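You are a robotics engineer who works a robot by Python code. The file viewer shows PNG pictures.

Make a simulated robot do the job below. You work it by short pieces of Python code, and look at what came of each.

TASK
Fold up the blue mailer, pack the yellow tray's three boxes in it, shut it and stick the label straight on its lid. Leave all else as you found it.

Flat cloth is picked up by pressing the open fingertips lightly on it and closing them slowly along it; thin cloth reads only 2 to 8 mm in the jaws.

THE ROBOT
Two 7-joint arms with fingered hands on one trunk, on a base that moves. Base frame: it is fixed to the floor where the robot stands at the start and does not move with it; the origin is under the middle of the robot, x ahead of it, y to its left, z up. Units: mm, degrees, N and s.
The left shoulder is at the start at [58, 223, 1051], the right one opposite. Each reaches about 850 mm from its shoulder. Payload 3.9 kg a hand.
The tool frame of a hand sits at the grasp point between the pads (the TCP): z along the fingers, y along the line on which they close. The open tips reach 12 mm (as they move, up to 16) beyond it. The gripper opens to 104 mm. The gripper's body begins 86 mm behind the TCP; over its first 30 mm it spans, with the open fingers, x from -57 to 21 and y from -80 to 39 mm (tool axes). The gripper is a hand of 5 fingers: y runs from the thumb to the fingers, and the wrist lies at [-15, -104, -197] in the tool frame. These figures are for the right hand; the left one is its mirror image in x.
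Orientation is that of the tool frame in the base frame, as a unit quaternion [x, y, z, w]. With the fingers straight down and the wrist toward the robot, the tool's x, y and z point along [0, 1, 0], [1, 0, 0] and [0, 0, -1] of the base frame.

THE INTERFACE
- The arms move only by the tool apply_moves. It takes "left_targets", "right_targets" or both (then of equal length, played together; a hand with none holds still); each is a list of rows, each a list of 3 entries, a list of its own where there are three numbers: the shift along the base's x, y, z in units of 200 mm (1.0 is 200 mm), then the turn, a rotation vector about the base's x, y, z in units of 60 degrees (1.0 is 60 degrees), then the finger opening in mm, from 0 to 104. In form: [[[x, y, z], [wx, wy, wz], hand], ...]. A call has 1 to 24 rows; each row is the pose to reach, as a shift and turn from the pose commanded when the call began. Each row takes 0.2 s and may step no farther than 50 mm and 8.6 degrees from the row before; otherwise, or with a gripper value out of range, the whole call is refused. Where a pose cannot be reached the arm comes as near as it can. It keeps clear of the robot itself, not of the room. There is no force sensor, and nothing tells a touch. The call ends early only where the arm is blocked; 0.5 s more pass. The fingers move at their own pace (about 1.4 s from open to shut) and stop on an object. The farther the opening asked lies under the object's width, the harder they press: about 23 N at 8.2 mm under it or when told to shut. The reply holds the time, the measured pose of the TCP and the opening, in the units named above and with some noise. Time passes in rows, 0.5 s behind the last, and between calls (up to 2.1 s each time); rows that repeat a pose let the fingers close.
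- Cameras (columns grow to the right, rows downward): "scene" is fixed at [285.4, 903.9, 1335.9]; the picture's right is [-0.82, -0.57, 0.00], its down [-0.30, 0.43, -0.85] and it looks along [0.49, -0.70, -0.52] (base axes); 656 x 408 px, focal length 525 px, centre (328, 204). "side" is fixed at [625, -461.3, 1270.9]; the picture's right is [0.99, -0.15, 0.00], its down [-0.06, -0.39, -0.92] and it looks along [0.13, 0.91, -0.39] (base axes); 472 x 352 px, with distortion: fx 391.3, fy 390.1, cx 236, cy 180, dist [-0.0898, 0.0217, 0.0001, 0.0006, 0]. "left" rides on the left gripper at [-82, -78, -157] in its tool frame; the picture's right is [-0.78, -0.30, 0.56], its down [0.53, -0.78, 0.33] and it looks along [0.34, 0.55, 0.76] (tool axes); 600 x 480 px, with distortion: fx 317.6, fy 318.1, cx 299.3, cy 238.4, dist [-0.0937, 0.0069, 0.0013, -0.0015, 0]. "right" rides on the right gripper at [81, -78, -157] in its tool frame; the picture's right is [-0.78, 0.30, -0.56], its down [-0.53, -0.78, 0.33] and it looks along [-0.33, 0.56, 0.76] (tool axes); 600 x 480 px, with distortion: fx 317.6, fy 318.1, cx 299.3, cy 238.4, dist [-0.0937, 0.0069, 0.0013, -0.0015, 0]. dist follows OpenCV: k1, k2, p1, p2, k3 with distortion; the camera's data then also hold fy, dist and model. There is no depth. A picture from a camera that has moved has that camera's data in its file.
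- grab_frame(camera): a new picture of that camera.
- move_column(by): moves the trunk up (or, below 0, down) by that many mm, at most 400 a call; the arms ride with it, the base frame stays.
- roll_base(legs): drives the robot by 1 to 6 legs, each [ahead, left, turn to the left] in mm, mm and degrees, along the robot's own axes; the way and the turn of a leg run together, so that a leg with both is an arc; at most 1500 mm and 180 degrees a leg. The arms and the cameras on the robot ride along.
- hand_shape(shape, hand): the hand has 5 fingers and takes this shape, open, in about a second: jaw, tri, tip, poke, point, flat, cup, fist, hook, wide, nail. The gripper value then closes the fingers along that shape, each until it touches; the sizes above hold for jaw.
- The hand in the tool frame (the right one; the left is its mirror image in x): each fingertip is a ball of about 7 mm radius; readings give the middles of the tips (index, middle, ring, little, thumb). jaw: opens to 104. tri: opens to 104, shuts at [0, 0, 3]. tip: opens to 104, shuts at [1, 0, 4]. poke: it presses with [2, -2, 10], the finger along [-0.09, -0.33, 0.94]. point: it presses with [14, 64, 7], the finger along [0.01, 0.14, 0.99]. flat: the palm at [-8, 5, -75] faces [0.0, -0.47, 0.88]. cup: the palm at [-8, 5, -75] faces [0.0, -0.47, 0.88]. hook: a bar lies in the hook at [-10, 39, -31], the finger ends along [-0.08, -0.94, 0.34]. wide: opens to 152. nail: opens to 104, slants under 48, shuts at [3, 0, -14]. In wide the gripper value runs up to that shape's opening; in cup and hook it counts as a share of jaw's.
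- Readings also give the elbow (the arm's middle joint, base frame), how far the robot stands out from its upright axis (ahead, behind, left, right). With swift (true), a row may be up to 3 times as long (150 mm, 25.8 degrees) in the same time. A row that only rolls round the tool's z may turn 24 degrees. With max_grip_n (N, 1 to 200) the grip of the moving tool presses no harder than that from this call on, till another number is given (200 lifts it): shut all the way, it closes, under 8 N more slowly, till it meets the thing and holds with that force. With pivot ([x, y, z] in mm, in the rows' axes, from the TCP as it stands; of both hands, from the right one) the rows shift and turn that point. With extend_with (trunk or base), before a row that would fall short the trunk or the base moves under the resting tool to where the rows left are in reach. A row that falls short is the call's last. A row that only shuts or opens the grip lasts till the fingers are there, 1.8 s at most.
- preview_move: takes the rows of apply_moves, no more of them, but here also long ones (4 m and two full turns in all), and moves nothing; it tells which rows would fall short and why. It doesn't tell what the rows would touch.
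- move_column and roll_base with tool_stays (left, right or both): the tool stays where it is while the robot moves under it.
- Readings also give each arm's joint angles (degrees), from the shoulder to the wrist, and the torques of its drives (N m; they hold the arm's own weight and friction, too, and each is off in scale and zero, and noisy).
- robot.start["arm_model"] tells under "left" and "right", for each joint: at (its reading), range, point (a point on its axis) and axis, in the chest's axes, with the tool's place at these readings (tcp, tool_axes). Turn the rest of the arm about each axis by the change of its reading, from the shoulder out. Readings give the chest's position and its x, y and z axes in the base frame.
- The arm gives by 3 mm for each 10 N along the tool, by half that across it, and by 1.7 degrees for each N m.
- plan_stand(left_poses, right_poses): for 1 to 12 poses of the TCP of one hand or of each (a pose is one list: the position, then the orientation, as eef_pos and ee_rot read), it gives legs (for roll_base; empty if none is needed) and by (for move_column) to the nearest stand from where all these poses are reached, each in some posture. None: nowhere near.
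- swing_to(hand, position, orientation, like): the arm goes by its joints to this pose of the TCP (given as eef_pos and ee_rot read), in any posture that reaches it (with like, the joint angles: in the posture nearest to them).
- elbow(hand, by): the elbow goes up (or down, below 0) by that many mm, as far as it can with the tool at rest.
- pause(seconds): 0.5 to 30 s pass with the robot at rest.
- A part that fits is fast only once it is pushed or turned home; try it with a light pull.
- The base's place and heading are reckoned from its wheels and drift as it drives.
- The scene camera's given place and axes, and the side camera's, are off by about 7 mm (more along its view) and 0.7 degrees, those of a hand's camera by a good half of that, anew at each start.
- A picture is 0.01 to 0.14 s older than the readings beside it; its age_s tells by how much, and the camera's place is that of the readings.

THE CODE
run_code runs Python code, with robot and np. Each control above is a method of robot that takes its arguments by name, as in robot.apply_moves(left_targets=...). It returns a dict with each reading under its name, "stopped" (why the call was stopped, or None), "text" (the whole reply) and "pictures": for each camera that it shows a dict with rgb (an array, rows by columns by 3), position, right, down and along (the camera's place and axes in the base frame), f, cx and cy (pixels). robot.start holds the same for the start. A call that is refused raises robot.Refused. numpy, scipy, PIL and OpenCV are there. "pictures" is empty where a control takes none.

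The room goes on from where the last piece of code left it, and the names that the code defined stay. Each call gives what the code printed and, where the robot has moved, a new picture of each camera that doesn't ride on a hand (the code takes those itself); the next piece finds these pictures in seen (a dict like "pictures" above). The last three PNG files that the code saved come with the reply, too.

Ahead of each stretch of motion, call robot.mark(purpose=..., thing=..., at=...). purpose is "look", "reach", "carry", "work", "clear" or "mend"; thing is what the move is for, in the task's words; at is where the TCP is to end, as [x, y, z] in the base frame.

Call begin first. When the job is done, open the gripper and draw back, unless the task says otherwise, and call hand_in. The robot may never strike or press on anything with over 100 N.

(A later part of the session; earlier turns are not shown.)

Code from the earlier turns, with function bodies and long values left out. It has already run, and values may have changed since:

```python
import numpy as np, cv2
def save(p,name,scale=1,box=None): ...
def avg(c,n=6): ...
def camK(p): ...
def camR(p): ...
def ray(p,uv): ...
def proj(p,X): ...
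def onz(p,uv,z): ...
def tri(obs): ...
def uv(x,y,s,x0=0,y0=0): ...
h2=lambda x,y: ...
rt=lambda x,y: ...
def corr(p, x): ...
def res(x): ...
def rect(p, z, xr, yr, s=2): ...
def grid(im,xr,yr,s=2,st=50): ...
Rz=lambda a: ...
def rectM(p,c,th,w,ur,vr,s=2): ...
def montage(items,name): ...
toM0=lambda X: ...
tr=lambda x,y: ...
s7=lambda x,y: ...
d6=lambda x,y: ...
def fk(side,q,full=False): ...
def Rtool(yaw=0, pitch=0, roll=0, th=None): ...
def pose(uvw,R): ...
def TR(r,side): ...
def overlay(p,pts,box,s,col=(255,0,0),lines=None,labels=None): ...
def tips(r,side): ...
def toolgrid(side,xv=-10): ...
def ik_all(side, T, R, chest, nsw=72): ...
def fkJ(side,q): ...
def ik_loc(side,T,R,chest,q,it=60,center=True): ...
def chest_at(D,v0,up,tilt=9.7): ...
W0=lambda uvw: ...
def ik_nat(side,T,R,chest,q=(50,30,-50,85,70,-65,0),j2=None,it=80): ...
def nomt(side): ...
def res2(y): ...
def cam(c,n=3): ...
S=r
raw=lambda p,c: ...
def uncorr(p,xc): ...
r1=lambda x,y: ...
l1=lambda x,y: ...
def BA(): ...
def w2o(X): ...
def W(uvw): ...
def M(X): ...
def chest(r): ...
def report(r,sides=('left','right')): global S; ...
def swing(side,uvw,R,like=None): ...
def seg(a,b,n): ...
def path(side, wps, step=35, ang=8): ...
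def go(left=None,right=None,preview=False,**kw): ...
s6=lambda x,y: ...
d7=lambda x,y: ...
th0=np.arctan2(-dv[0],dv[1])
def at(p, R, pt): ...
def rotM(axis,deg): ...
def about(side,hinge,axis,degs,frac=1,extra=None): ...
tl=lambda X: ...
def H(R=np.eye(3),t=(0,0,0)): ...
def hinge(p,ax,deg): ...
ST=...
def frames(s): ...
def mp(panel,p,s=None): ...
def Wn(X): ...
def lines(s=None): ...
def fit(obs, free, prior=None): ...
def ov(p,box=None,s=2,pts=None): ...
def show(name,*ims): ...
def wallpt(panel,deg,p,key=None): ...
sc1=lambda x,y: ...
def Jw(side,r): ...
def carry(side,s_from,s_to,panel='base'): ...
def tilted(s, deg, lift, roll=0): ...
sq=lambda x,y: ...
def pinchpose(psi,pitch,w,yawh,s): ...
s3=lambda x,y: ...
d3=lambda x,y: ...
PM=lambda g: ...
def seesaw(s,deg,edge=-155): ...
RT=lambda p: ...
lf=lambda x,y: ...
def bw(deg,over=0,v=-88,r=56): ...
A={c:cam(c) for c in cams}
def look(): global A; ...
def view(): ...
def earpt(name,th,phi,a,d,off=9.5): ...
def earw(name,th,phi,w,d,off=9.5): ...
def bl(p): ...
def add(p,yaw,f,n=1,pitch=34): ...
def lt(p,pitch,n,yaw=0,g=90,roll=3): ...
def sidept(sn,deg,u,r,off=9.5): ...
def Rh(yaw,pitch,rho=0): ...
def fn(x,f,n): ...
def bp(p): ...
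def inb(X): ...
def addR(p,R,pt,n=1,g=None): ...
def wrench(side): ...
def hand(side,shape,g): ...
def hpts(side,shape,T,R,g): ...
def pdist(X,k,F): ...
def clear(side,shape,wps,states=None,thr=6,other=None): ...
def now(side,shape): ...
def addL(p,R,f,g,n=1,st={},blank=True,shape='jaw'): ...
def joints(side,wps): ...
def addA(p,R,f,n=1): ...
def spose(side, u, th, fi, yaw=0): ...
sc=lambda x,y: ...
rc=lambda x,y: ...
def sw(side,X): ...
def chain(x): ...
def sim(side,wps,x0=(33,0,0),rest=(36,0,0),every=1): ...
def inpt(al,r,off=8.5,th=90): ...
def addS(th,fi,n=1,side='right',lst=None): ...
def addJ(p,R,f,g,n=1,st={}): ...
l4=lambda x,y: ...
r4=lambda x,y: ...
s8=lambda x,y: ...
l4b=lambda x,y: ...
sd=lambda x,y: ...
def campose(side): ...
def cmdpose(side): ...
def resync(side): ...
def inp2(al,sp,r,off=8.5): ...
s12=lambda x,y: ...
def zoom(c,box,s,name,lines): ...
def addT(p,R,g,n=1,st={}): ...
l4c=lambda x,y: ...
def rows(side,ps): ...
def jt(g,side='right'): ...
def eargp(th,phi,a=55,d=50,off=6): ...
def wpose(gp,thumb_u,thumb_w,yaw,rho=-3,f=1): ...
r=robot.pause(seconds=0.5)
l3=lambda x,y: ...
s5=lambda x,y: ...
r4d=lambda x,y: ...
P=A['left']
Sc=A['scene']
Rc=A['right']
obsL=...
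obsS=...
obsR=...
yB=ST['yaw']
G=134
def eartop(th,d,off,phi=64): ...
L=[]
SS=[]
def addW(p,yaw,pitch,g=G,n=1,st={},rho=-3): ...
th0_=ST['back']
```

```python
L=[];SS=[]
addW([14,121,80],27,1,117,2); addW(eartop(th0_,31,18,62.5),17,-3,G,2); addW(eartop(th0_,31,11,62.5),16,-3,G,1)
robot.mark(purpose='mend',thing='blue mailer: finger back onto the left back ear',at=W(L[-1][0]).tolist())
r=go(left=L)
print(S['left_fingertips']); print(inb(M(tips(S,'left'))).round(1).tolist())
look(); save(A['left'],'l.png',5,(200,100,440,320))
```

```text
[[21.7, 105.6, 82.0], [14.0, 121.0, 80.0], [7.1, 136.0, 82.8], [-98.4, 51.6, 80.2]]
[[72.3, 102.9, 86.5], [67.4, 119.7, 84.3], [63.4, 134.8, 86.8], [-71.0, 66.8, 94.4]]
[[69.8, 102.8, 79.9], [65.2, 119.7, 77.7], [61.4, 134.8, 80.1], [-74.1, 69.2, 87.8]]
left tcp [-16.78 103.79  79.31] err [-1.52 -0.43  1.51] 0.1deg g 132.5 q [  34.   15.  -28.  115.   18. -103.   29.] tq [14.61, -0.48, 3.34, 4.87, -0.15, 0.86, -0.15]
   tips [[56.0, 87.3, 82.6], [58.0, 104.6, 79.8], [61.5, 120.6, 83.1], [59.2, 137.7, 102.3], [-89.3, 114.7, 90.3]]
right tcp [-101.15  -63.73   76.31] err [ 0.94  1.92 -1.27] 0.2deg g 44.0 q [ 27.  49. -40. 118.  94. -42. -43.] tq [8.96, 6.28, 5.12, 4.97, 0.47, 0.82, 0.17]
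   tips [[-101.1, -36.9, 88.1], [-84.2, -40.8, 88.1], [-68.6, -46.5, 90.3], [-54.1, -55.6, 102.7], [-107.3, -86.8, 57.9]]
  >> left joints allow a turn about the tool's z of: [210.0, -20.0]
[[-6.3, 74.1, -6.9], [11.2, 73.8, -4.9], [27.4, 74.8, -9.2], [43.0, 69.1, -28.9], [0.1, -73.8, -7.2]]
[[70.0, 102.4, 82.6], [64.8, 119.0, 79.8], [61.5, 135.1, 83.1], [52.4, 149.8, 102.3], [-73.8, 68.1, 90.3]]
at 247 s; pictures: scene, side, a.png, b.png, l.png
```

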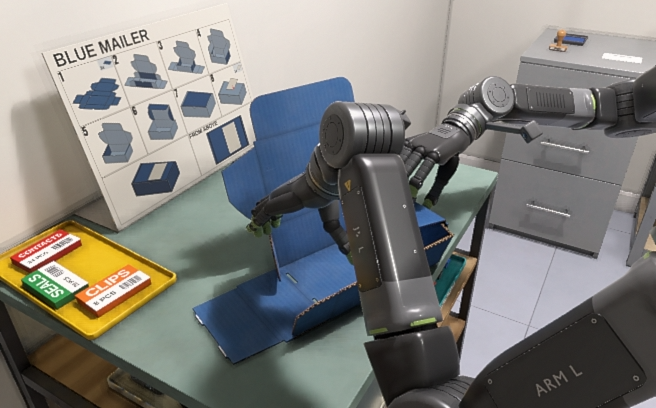

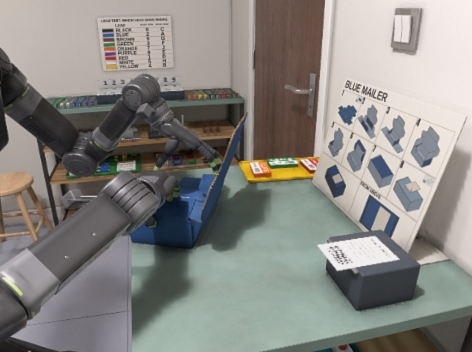

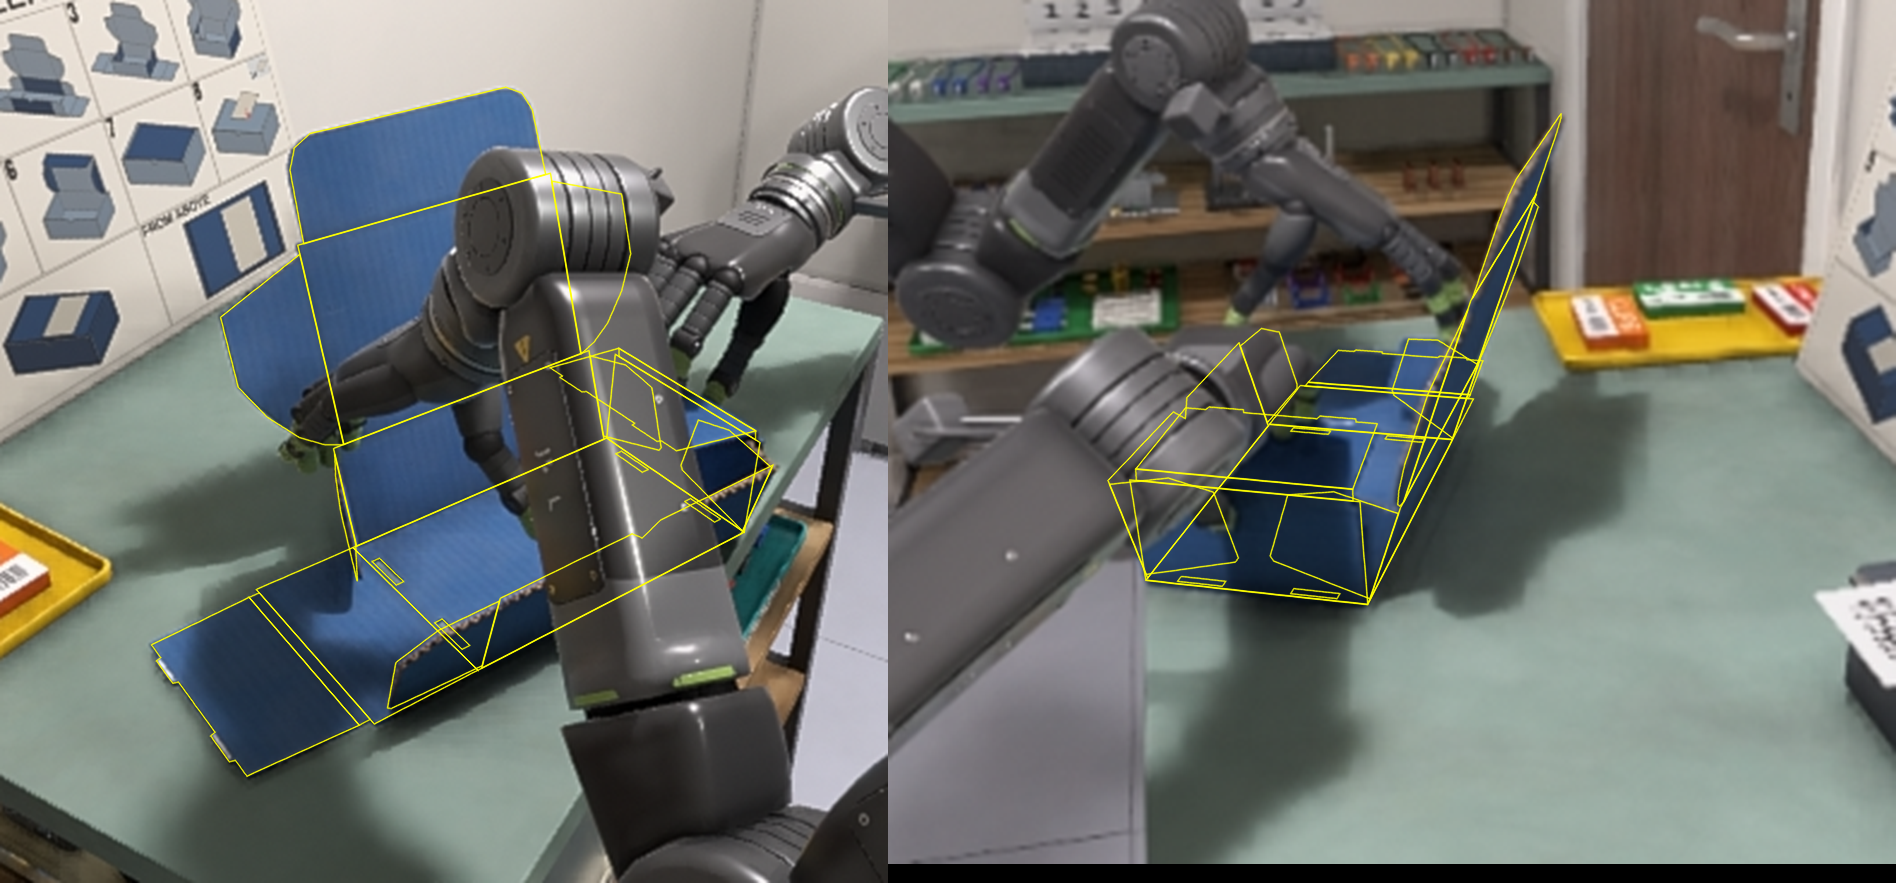

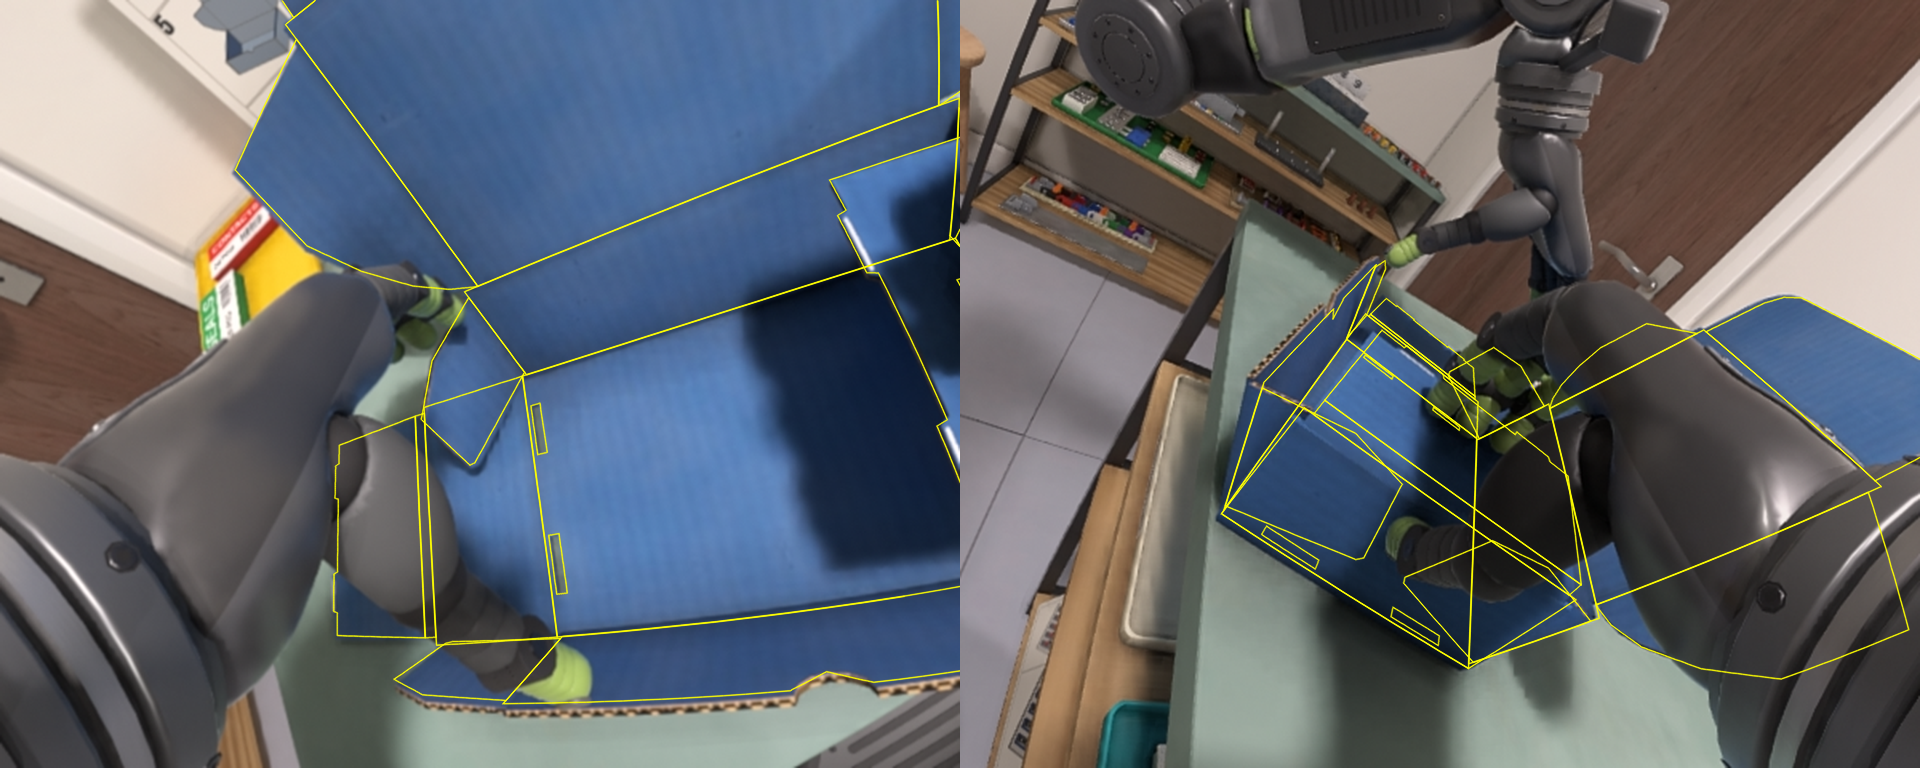

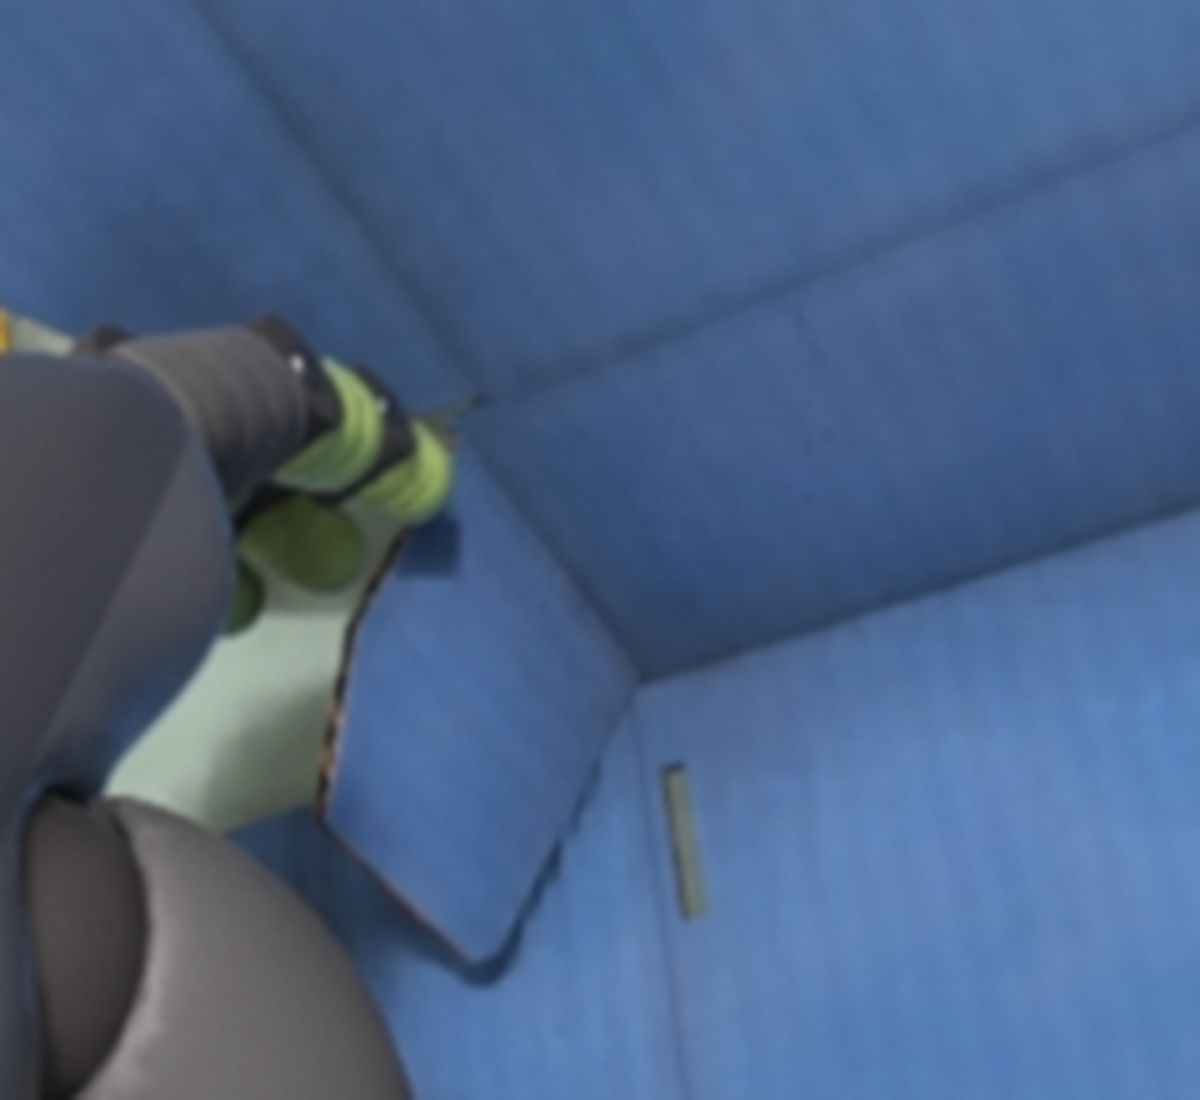

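```python
print(((proj(A['left'],tips(S,'left')[:3])-[200,100]+.5)*5).round())
ST.update(front=73.5)
L=[];SS=[]
for th,off,yaw,p in[(th0_,4.5,16,-3),(74,2.5,16,-3),(79,0.5,16,-3),(84,-1,16,-3),(89,-2.5,16,-2),(92,-4.5,15,1)]: addW(eartop(th,31,off,62.5),yaw,p,G,1,dict(back=th,end=1))
addW(eartop(92,31,-5,62.5),15,4,G,1)
robot.mark(purpose='work',thing='blue mailer: press the left back ear down to stand the back wall up',at=W(L[-1][0]).tolist())
r=go(left=L)
print(S['left_fingertips']); print(inb(M(tips(S,'left'))).round(1).tolist()); wrench('left')
ST.update(back=90)
look(); save(A['left'],'l.png',5,(200,100,440,320))
```

```text
[[405. 459.]
 [323. 537.]
 [221. 584.]]
[[67.7, 102.8, 73.7], [63.2, 119.7, 71.5], [59.4, 134.8, 74.0], [-76.2, 69.2, 81.6]]
[[64.3, 102.8, 71.5], [59.8, 119.7, 69.3], [56.0, 134.8, 71.8], [-79.6, 69.2, 79.4]]
[[57.9, 102.8, 68.6], [53.4, 119.7, 66.4], [49.6, 134.8, 68.8], [-86.0, 69.2, 76.5]]
[[52.0, 102.8, 65.6], [47.5, 119.7, 63.4], [43.7, 134.8, 65.8], [-91.9, 69.2, 73.5]]
[[46.6, 102.8, 62.0], [42.0, 119.7, 59.8], [38.2, 134.8, 62.3], [-97.4, 69.1, 67.4]]
[[43.2, 102.7, 58.6], [39.0, 119.7, 56.4], [35.2, 134.8, 58.9], [-101.4, 71.1, 56.2]]
[[43.1, 102.7, 58.0], [39.0, 119.7, 55.9], [35.1, 134.8, 58.4], [-101.0, 70.7, 47.9]]
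left tcp [-40.19 116.43  47.11] err [-1.51  0.76 -0.02] 0.3deg g 134.6 q [ 23.  20. -28. 123.  14. -92.  30.] tq [11.85, 0.29, 3.39, 4.12, -0.25, 1.04, -0.21]
   tips [[29.9, 99.0, 59.9], [34.0, 116.2, 55.9], [37.3, 132.8, 59.8], [33.8, 149.5, 78.4], [-114.6, 127.7, 49.4]]
right tcp [-101.54  -63.6    76.61] err [ 0.55  2.05 -0.97] 0.2deg g 44.0 q [ 27.  49. -40. 118.  94. -42. -43.] tq [9.13, 6.98, 5.02, 5.66, 0.41, 0.79, 0.18]
   tips [[-101.5, -36.8, 88.4], [-84.6, -40.7, 88.4], [-69.0, -46.4, 90.6], [-54.5, -55.4, 103.0], [-107.7, -86.6, 58.2]]
  >> left joints allow a turn about the tool's z of: [230.0, -50.0]
[[-7.1, 72.6, -7.6], [10.7, 73.8, -4.5], [27.4, 74.8, -9.2], [42.3, 70.1, -29.0], [-0.5, -74.9, -7.3]]
[[41.4, 102.4, 59.9], [38.2, 119.8, 55.9], [34.4, 136.3, 59.8], [24.4, 150.1, 78.4], [-102.1, 69.6, 49.4]]
left rot [-0.09  0.17  0.23] M [-0.05  0.1   0.14] F [-10.1   5.1  -0.5]
at 250 s; pictures: scene, side, a.png, b.png, l.png
```

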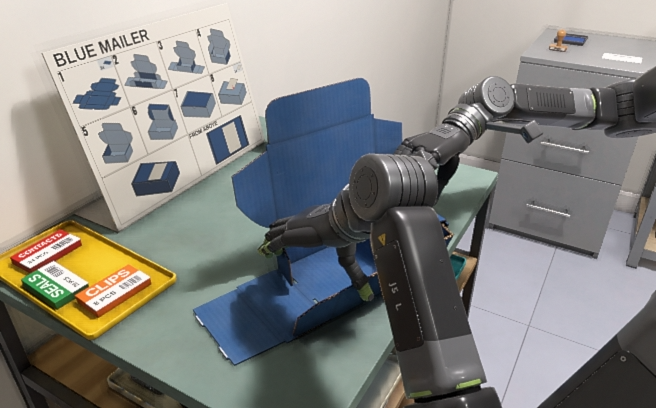

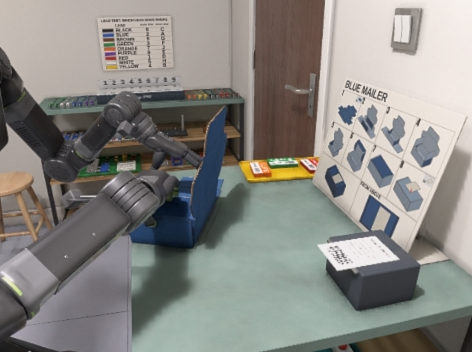

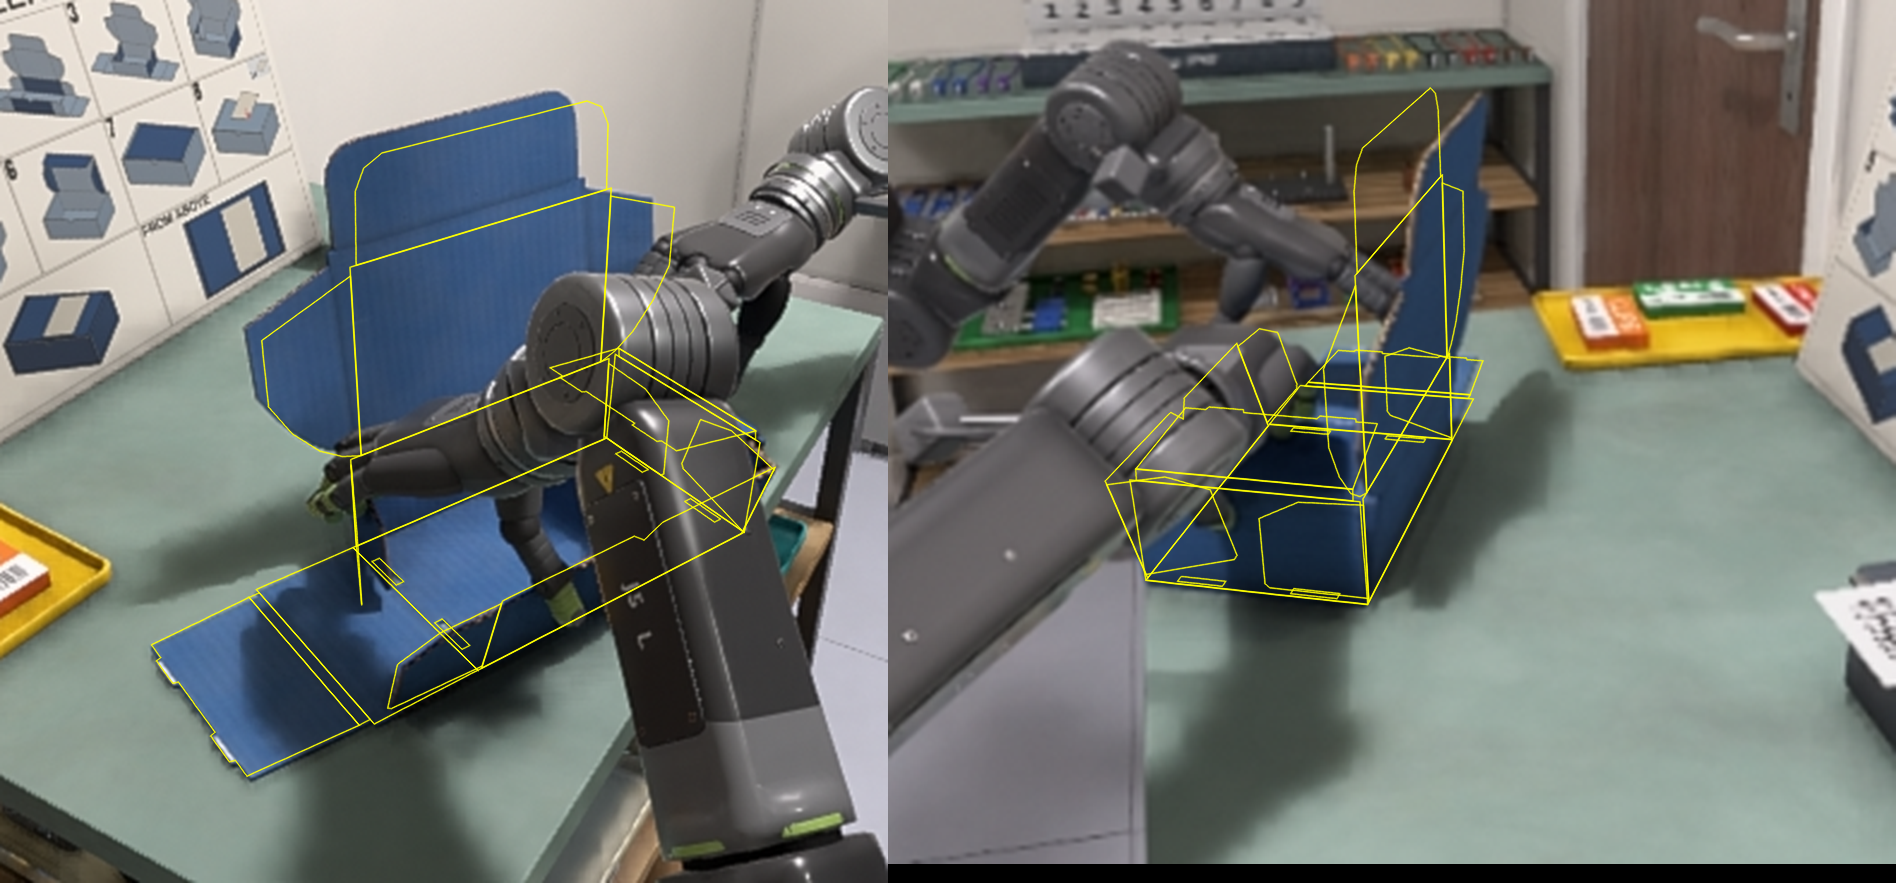

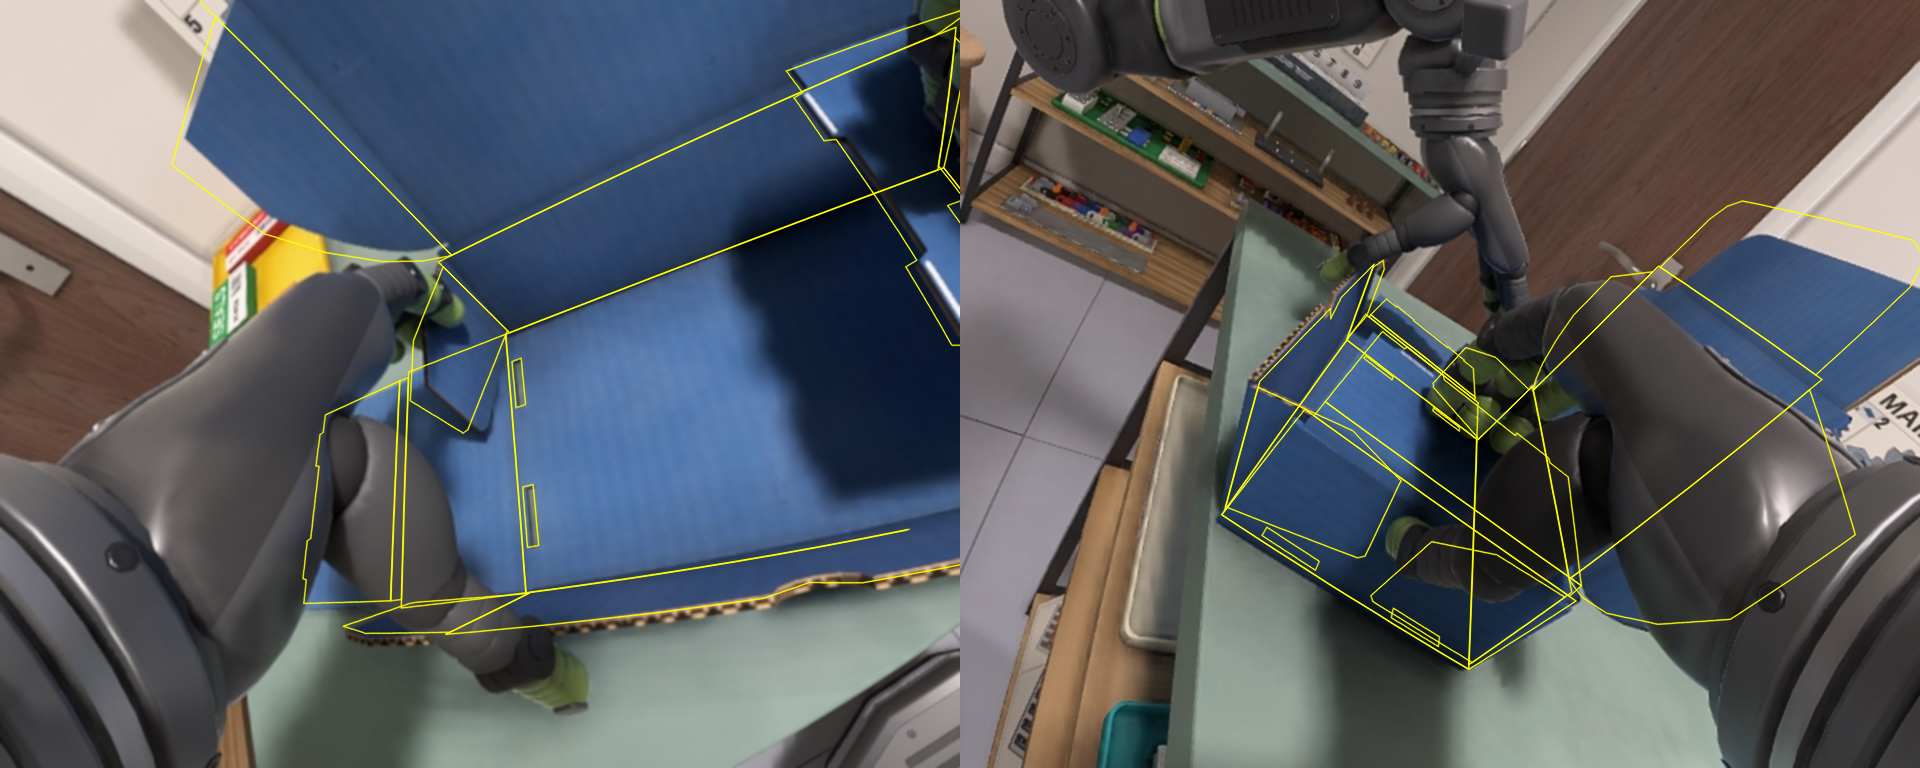

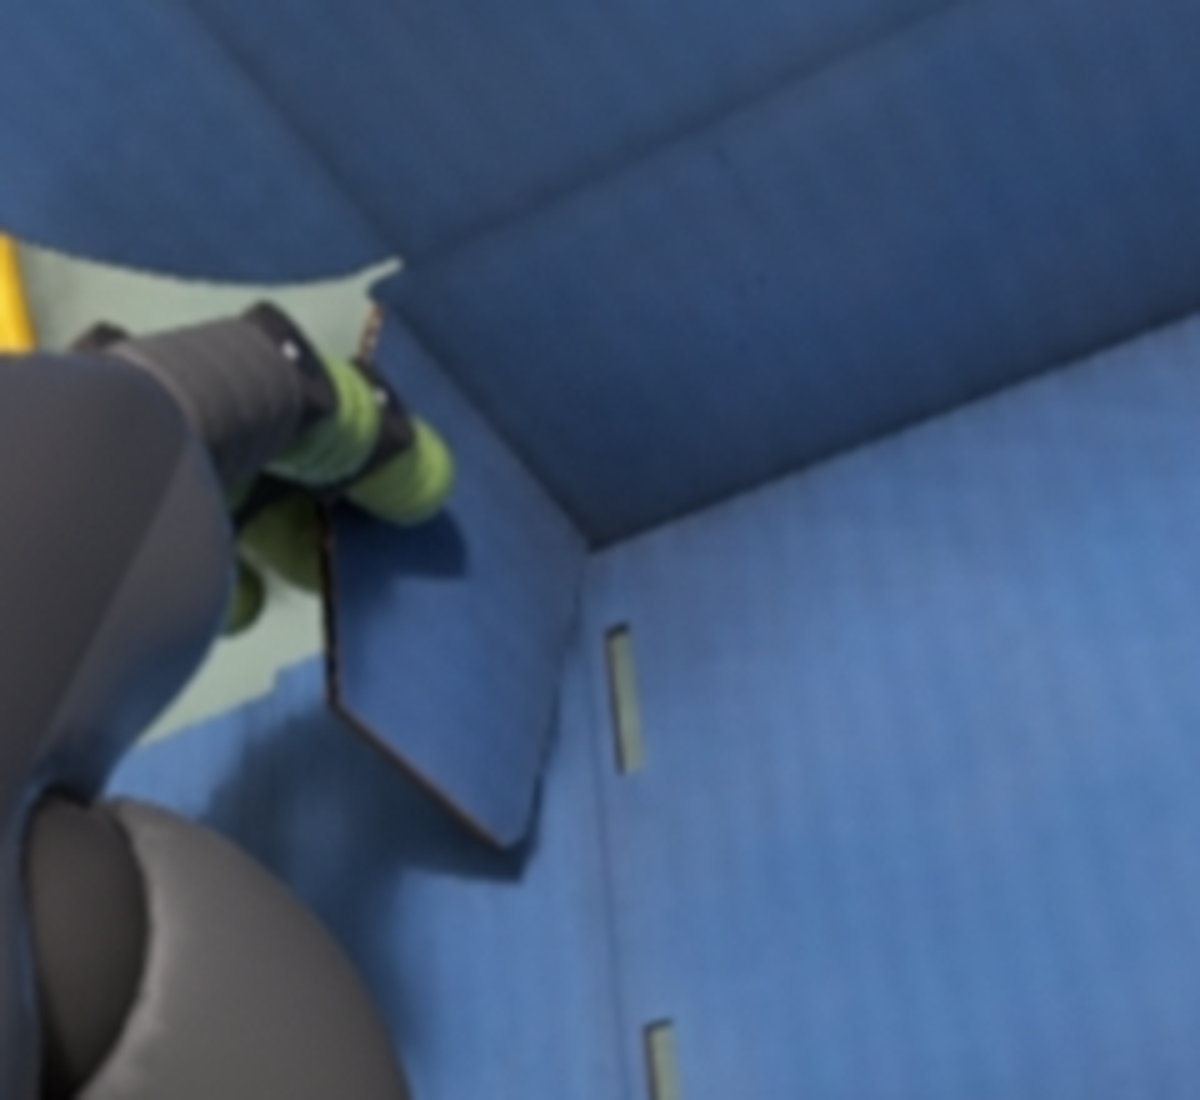

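```python
L=[];SS=[]
addW([39,120,52],16,5,G,1); addW([39,120,50],18,9,G,2)
robot.mark(purpose='work',thing='blue mailer: hold the front and back walls upright',at=W(L[-1][0]).tolist())
r=go(left=L)
print(S['left_fingertips']); print(inb(M(tips(S,'left'))).round(1).tolist()); wrench('left')
ST.update(back=88,earLB=76,front=80)
look(); save(A['left'],'l.png',5,(200,100,440,320))
```

```text
[[43.4, 103.1, 54.1], [39.0, 120.0, 52.0], [34.8, 135.0, 54.5], [-99.9, 68.5, 41.5]]
[[43.9, 103.2, 52.1], [39.0, 120.0, 50.0], [34.0, 134.8, 52.5], [-96.8, 63.6, 29.2]]
left tcp [-39.8  111.58  37.31] err [-2.41 -0.08  2.34] 0.5deg g 133.4 q [ 19.  19. -30. 124.   6. -86.  33.] tq [9.45, 0.48, 2.43, 4.02, -0.23, 0.83, -0.11]
   tips [[29.8, 98.3, 55.6], [33.9, 116.0, 54.6], [35.3, 131.9, 56.9], [29.2, 148.7, 74.8], [-115.0, 117.5, 32.5]]
right tcp [-103.21  -64.36   75.01] err [-1.12  1.29 -2.57] 0.2deg g 44.2 q [ 27.  49. -40. 118.  94. -42. -43.] tq [9.33, 6.73, 5.02, 4.84, 0.45, 0.73, 0.1]
   tips [[-103.1, -37.5, 86.8], [-86.3, -41.4, 86.8], [-70.6, -47.1, 89.0], [-56.2, -56.2, 101.4], [-109.4, -87.4, 56.6]]
  >> left joints allow a turn about the tool's z of: [240.0, -60.0]
[[-6.5, 72.6, -6.3], [11.6, 74.7, -6.0], [27.4, 74.8, -9.2], [42.3, 70.1, -29.0], [-2.2, -75.2, -7.3]]
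[[41.6, 101.8, 55.6], [38.1, 119.6, 54.6], [32.9, 134.7, 56.9], [20.5, 147.5, 74.8], [-98.4, 60.1, 32.5]]
left rot [-0.32 -0.26 -0.24] M [-0.19 -0.15 -0.14] F [-14.7  -1.2   6.8]
at 251 s; pictures: scene, side, a.png, b.png, l.png
```

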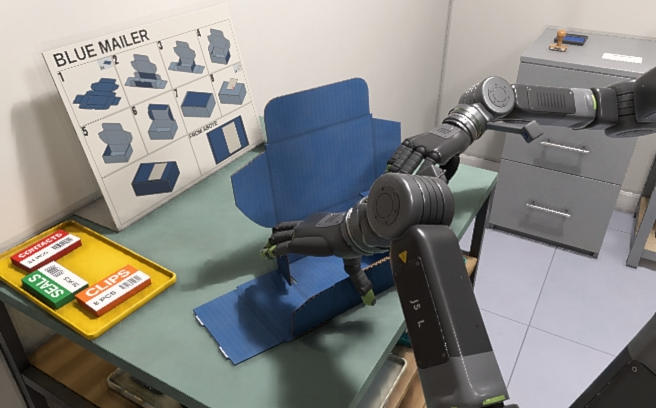

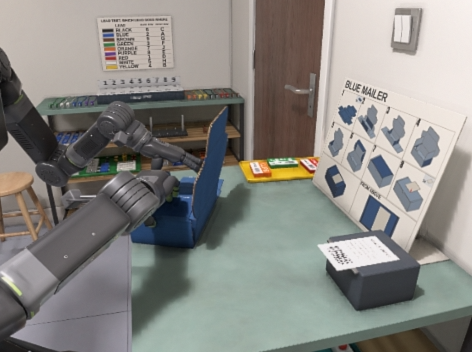

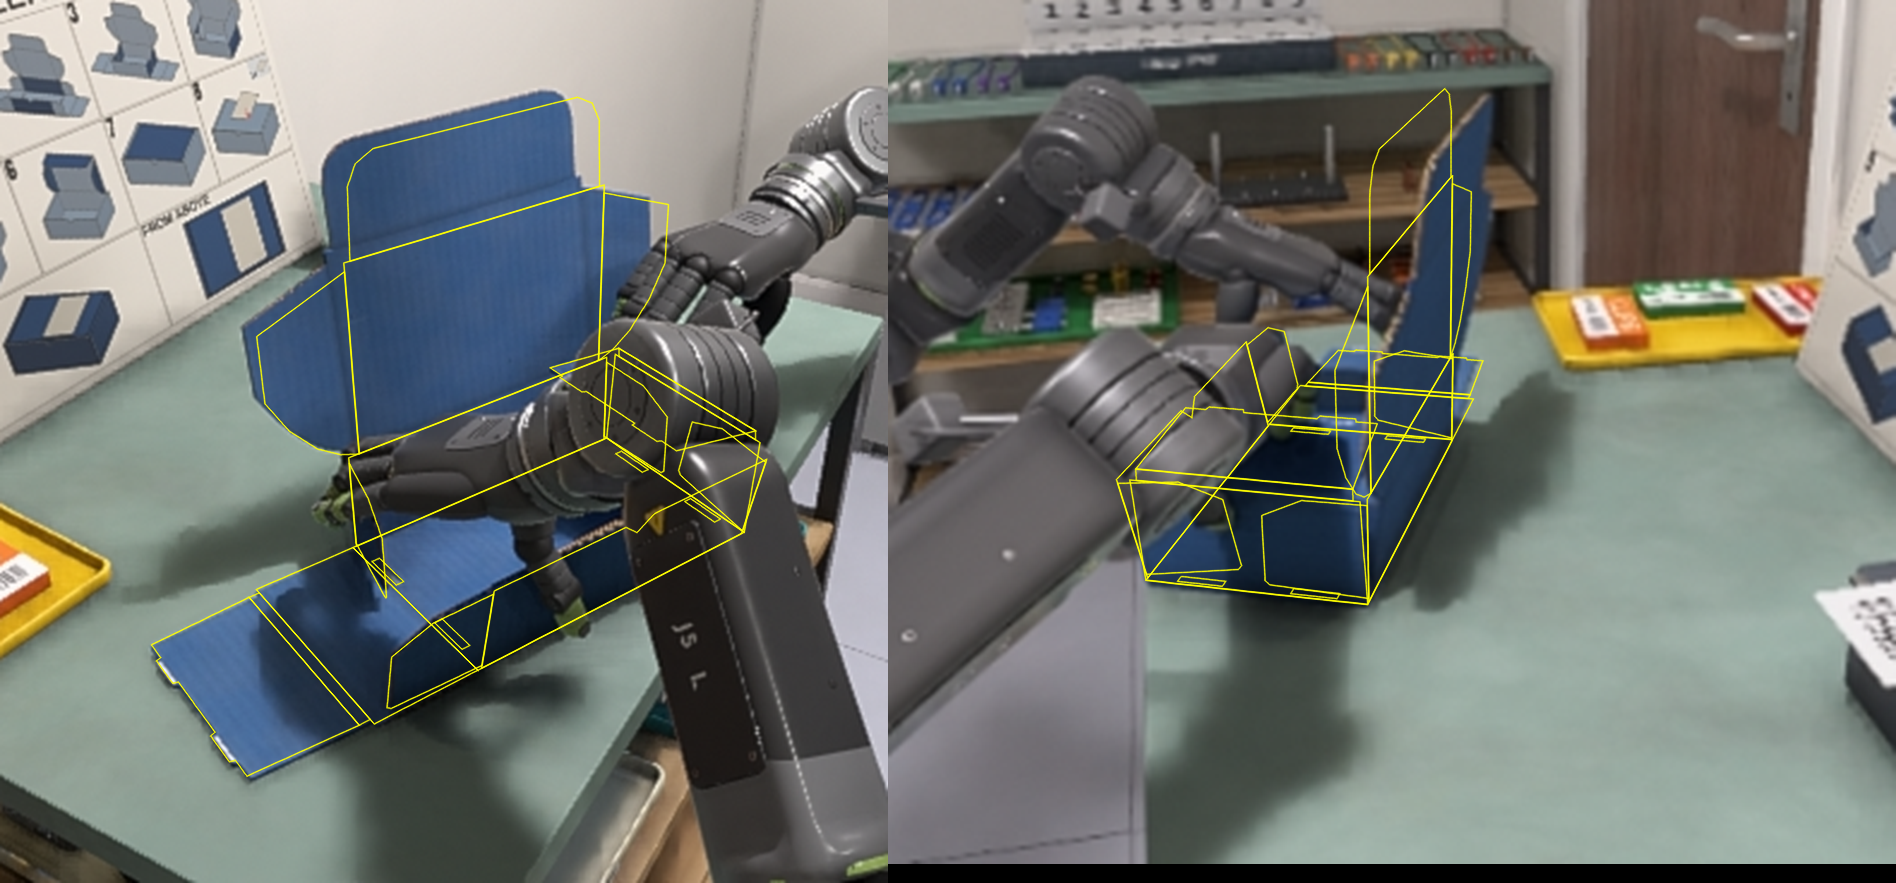

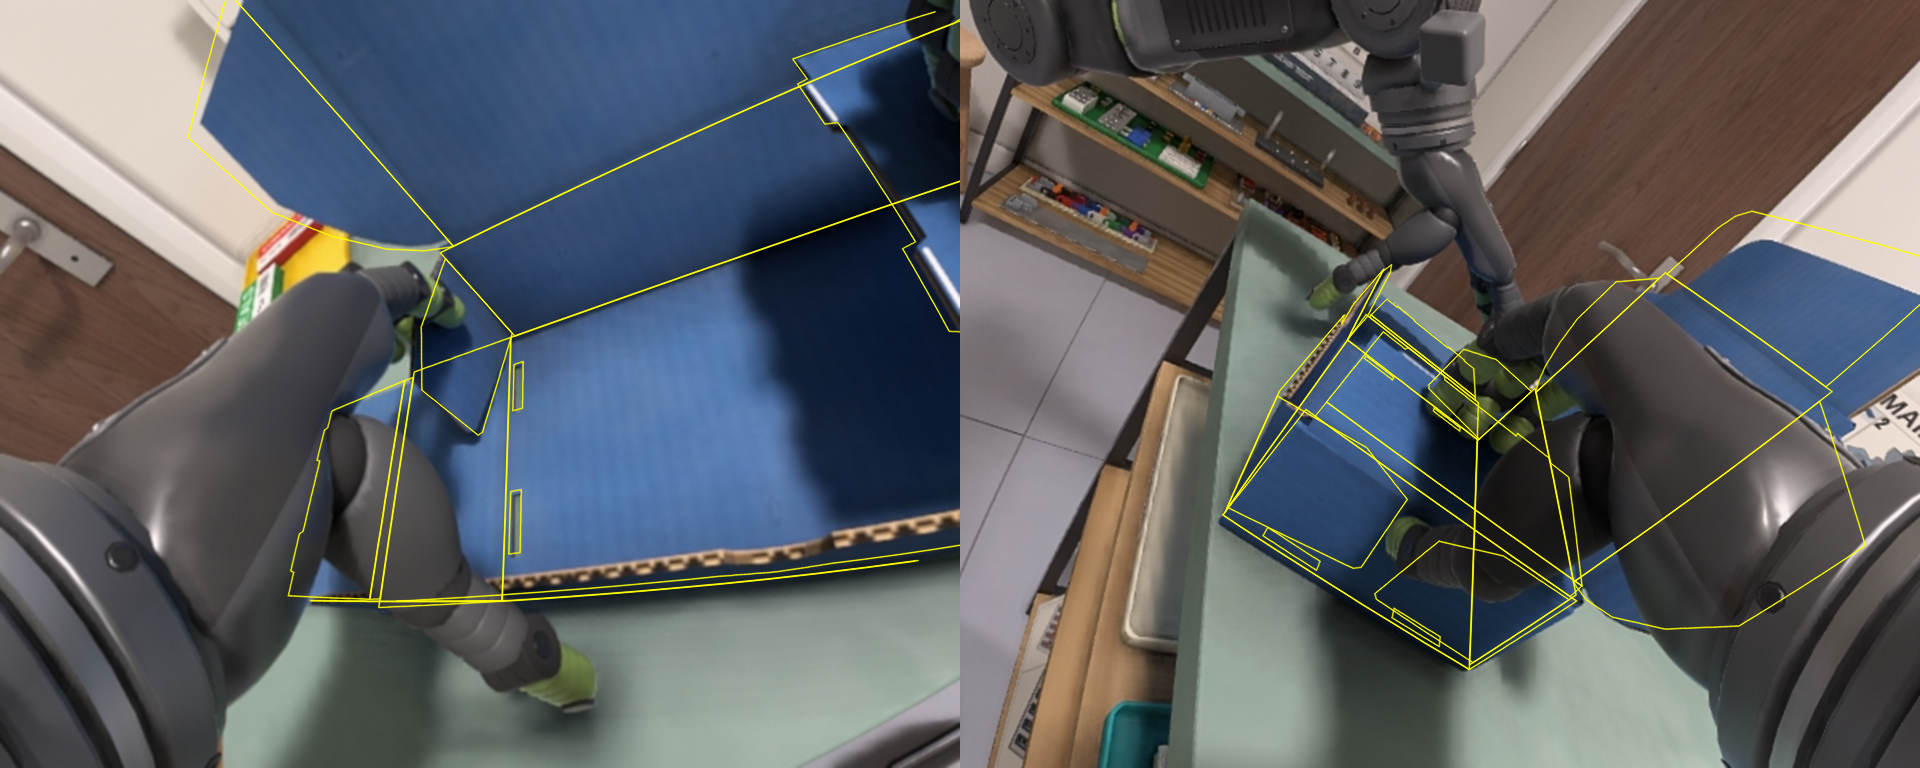

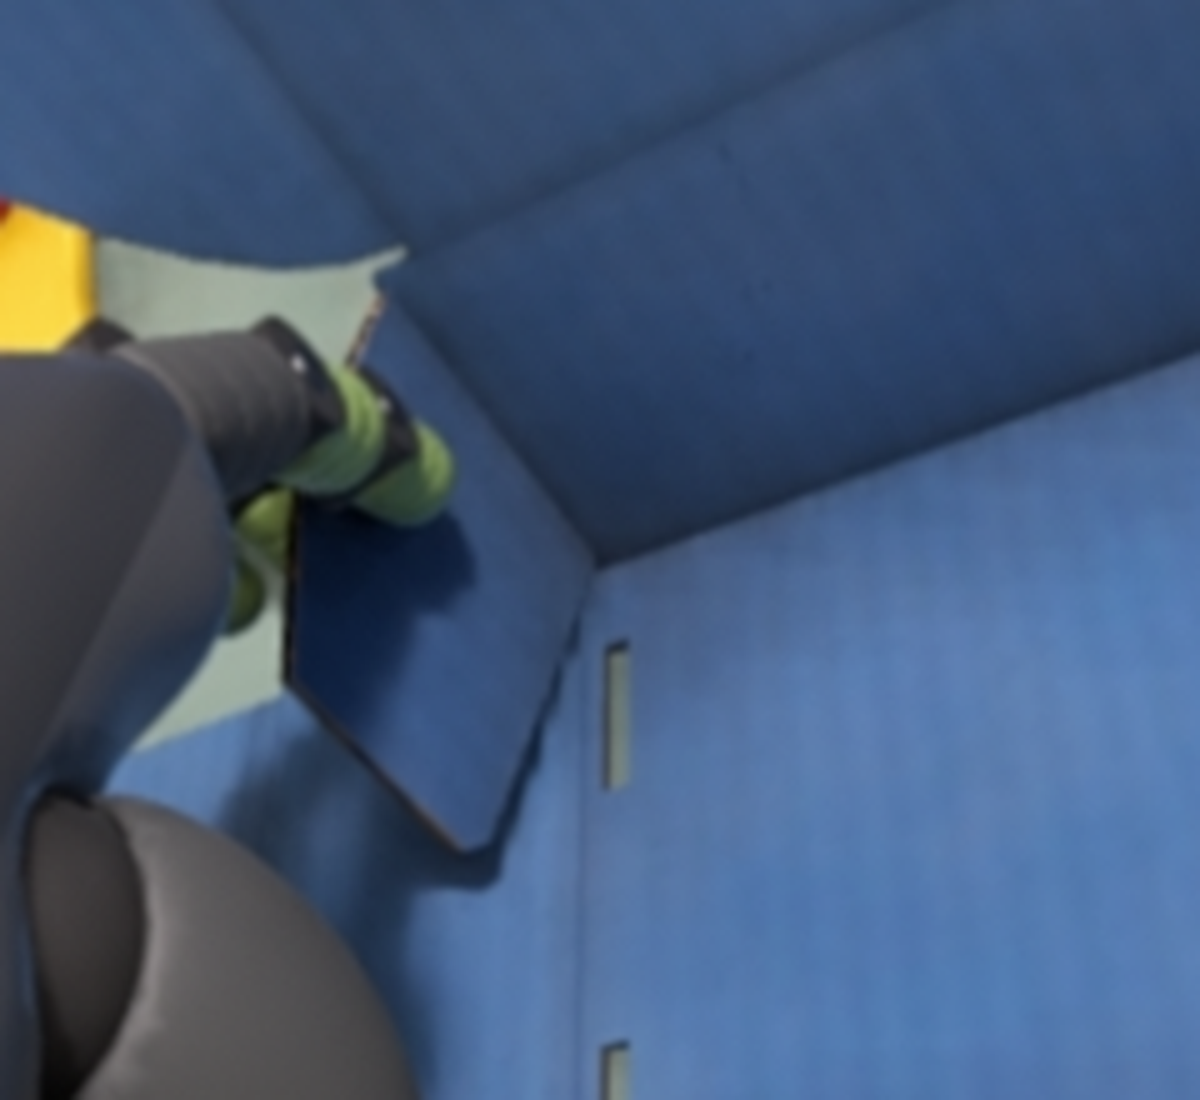

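```python
l5=lambda x,y:np.array(uv(x,y,5,200,100)); P=A['left']; b16=lambda x,y:np.array(uv(x,y,1.6,0,0))
obsL=[(P,l5(287,683),'earLB',(116.5,166.7,-1)),(P,l5(465,853),'earLB',(73,166.7,-1)),(P,l5(407,250),'back',(135.5,97)),(P,l5(597,567),'base',(68,107)),(P,l5(617,716),'base',(35,101.7)),(P,b16(515,522),'base',(-35,101.7)),(P,b16(722,557),'front',(-134,11,-1)),(P,b16(832,533),'front',(-134,-11,-1)),
(A['side'],np.array(uv(1378-888,497,3.6,60,80)),'back',(135.5,-104.5,-2)),(A['scene'],np.array(uv(581,178,2.4,130,40)),'lid',(264,-97)),(A['scene'],np.array(uv(325,250,2.4,130,40)),'lid',(264,97))]
fit(obsL,['u','v','yaw','back','front','earLB','lid']); yB=ST['yaw']
save(A['right'],'r.png',4,(100,130,460,450)); save(A['side'],'s.png',10,(110,150,230,260))
print(sw('right',M(tips(S,'right'))).round(1).tolist(), inb(M(tips(S,'right'))).round(1).tolist())
```

```text
{'u': -49.9, 'v': 22.1, 'yaw': -23.2, 'back': 83.0, 'front': 85.0, 'earLB': 75.0, 'lid': -1.3} res [[0.1, 0.5], [-0.1, -0.4], [1.7, 0.7], [-1.1, -0.8], [0.1, -0.6], [0.9, 1.1], [0.0, -2.4], [-0.4, 2.5], [1.7, 1.0], [-0.3, -0.5], [-0.1, 1.8]]
[[31.2, 87.8], [34.2, 87.8], [35.2, 90.0], [32.5, 102.4], [-17.1, 57.6]] [[-25.5, -75.8, 86.8], [-8.4, -72.8, 86.8], [8.2, -71.8, 89.0], [25.1, -74.5, 101.4], [-11.5, -124.1, 56.6]]
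at 251 s; pictures: r.png, s.png
```

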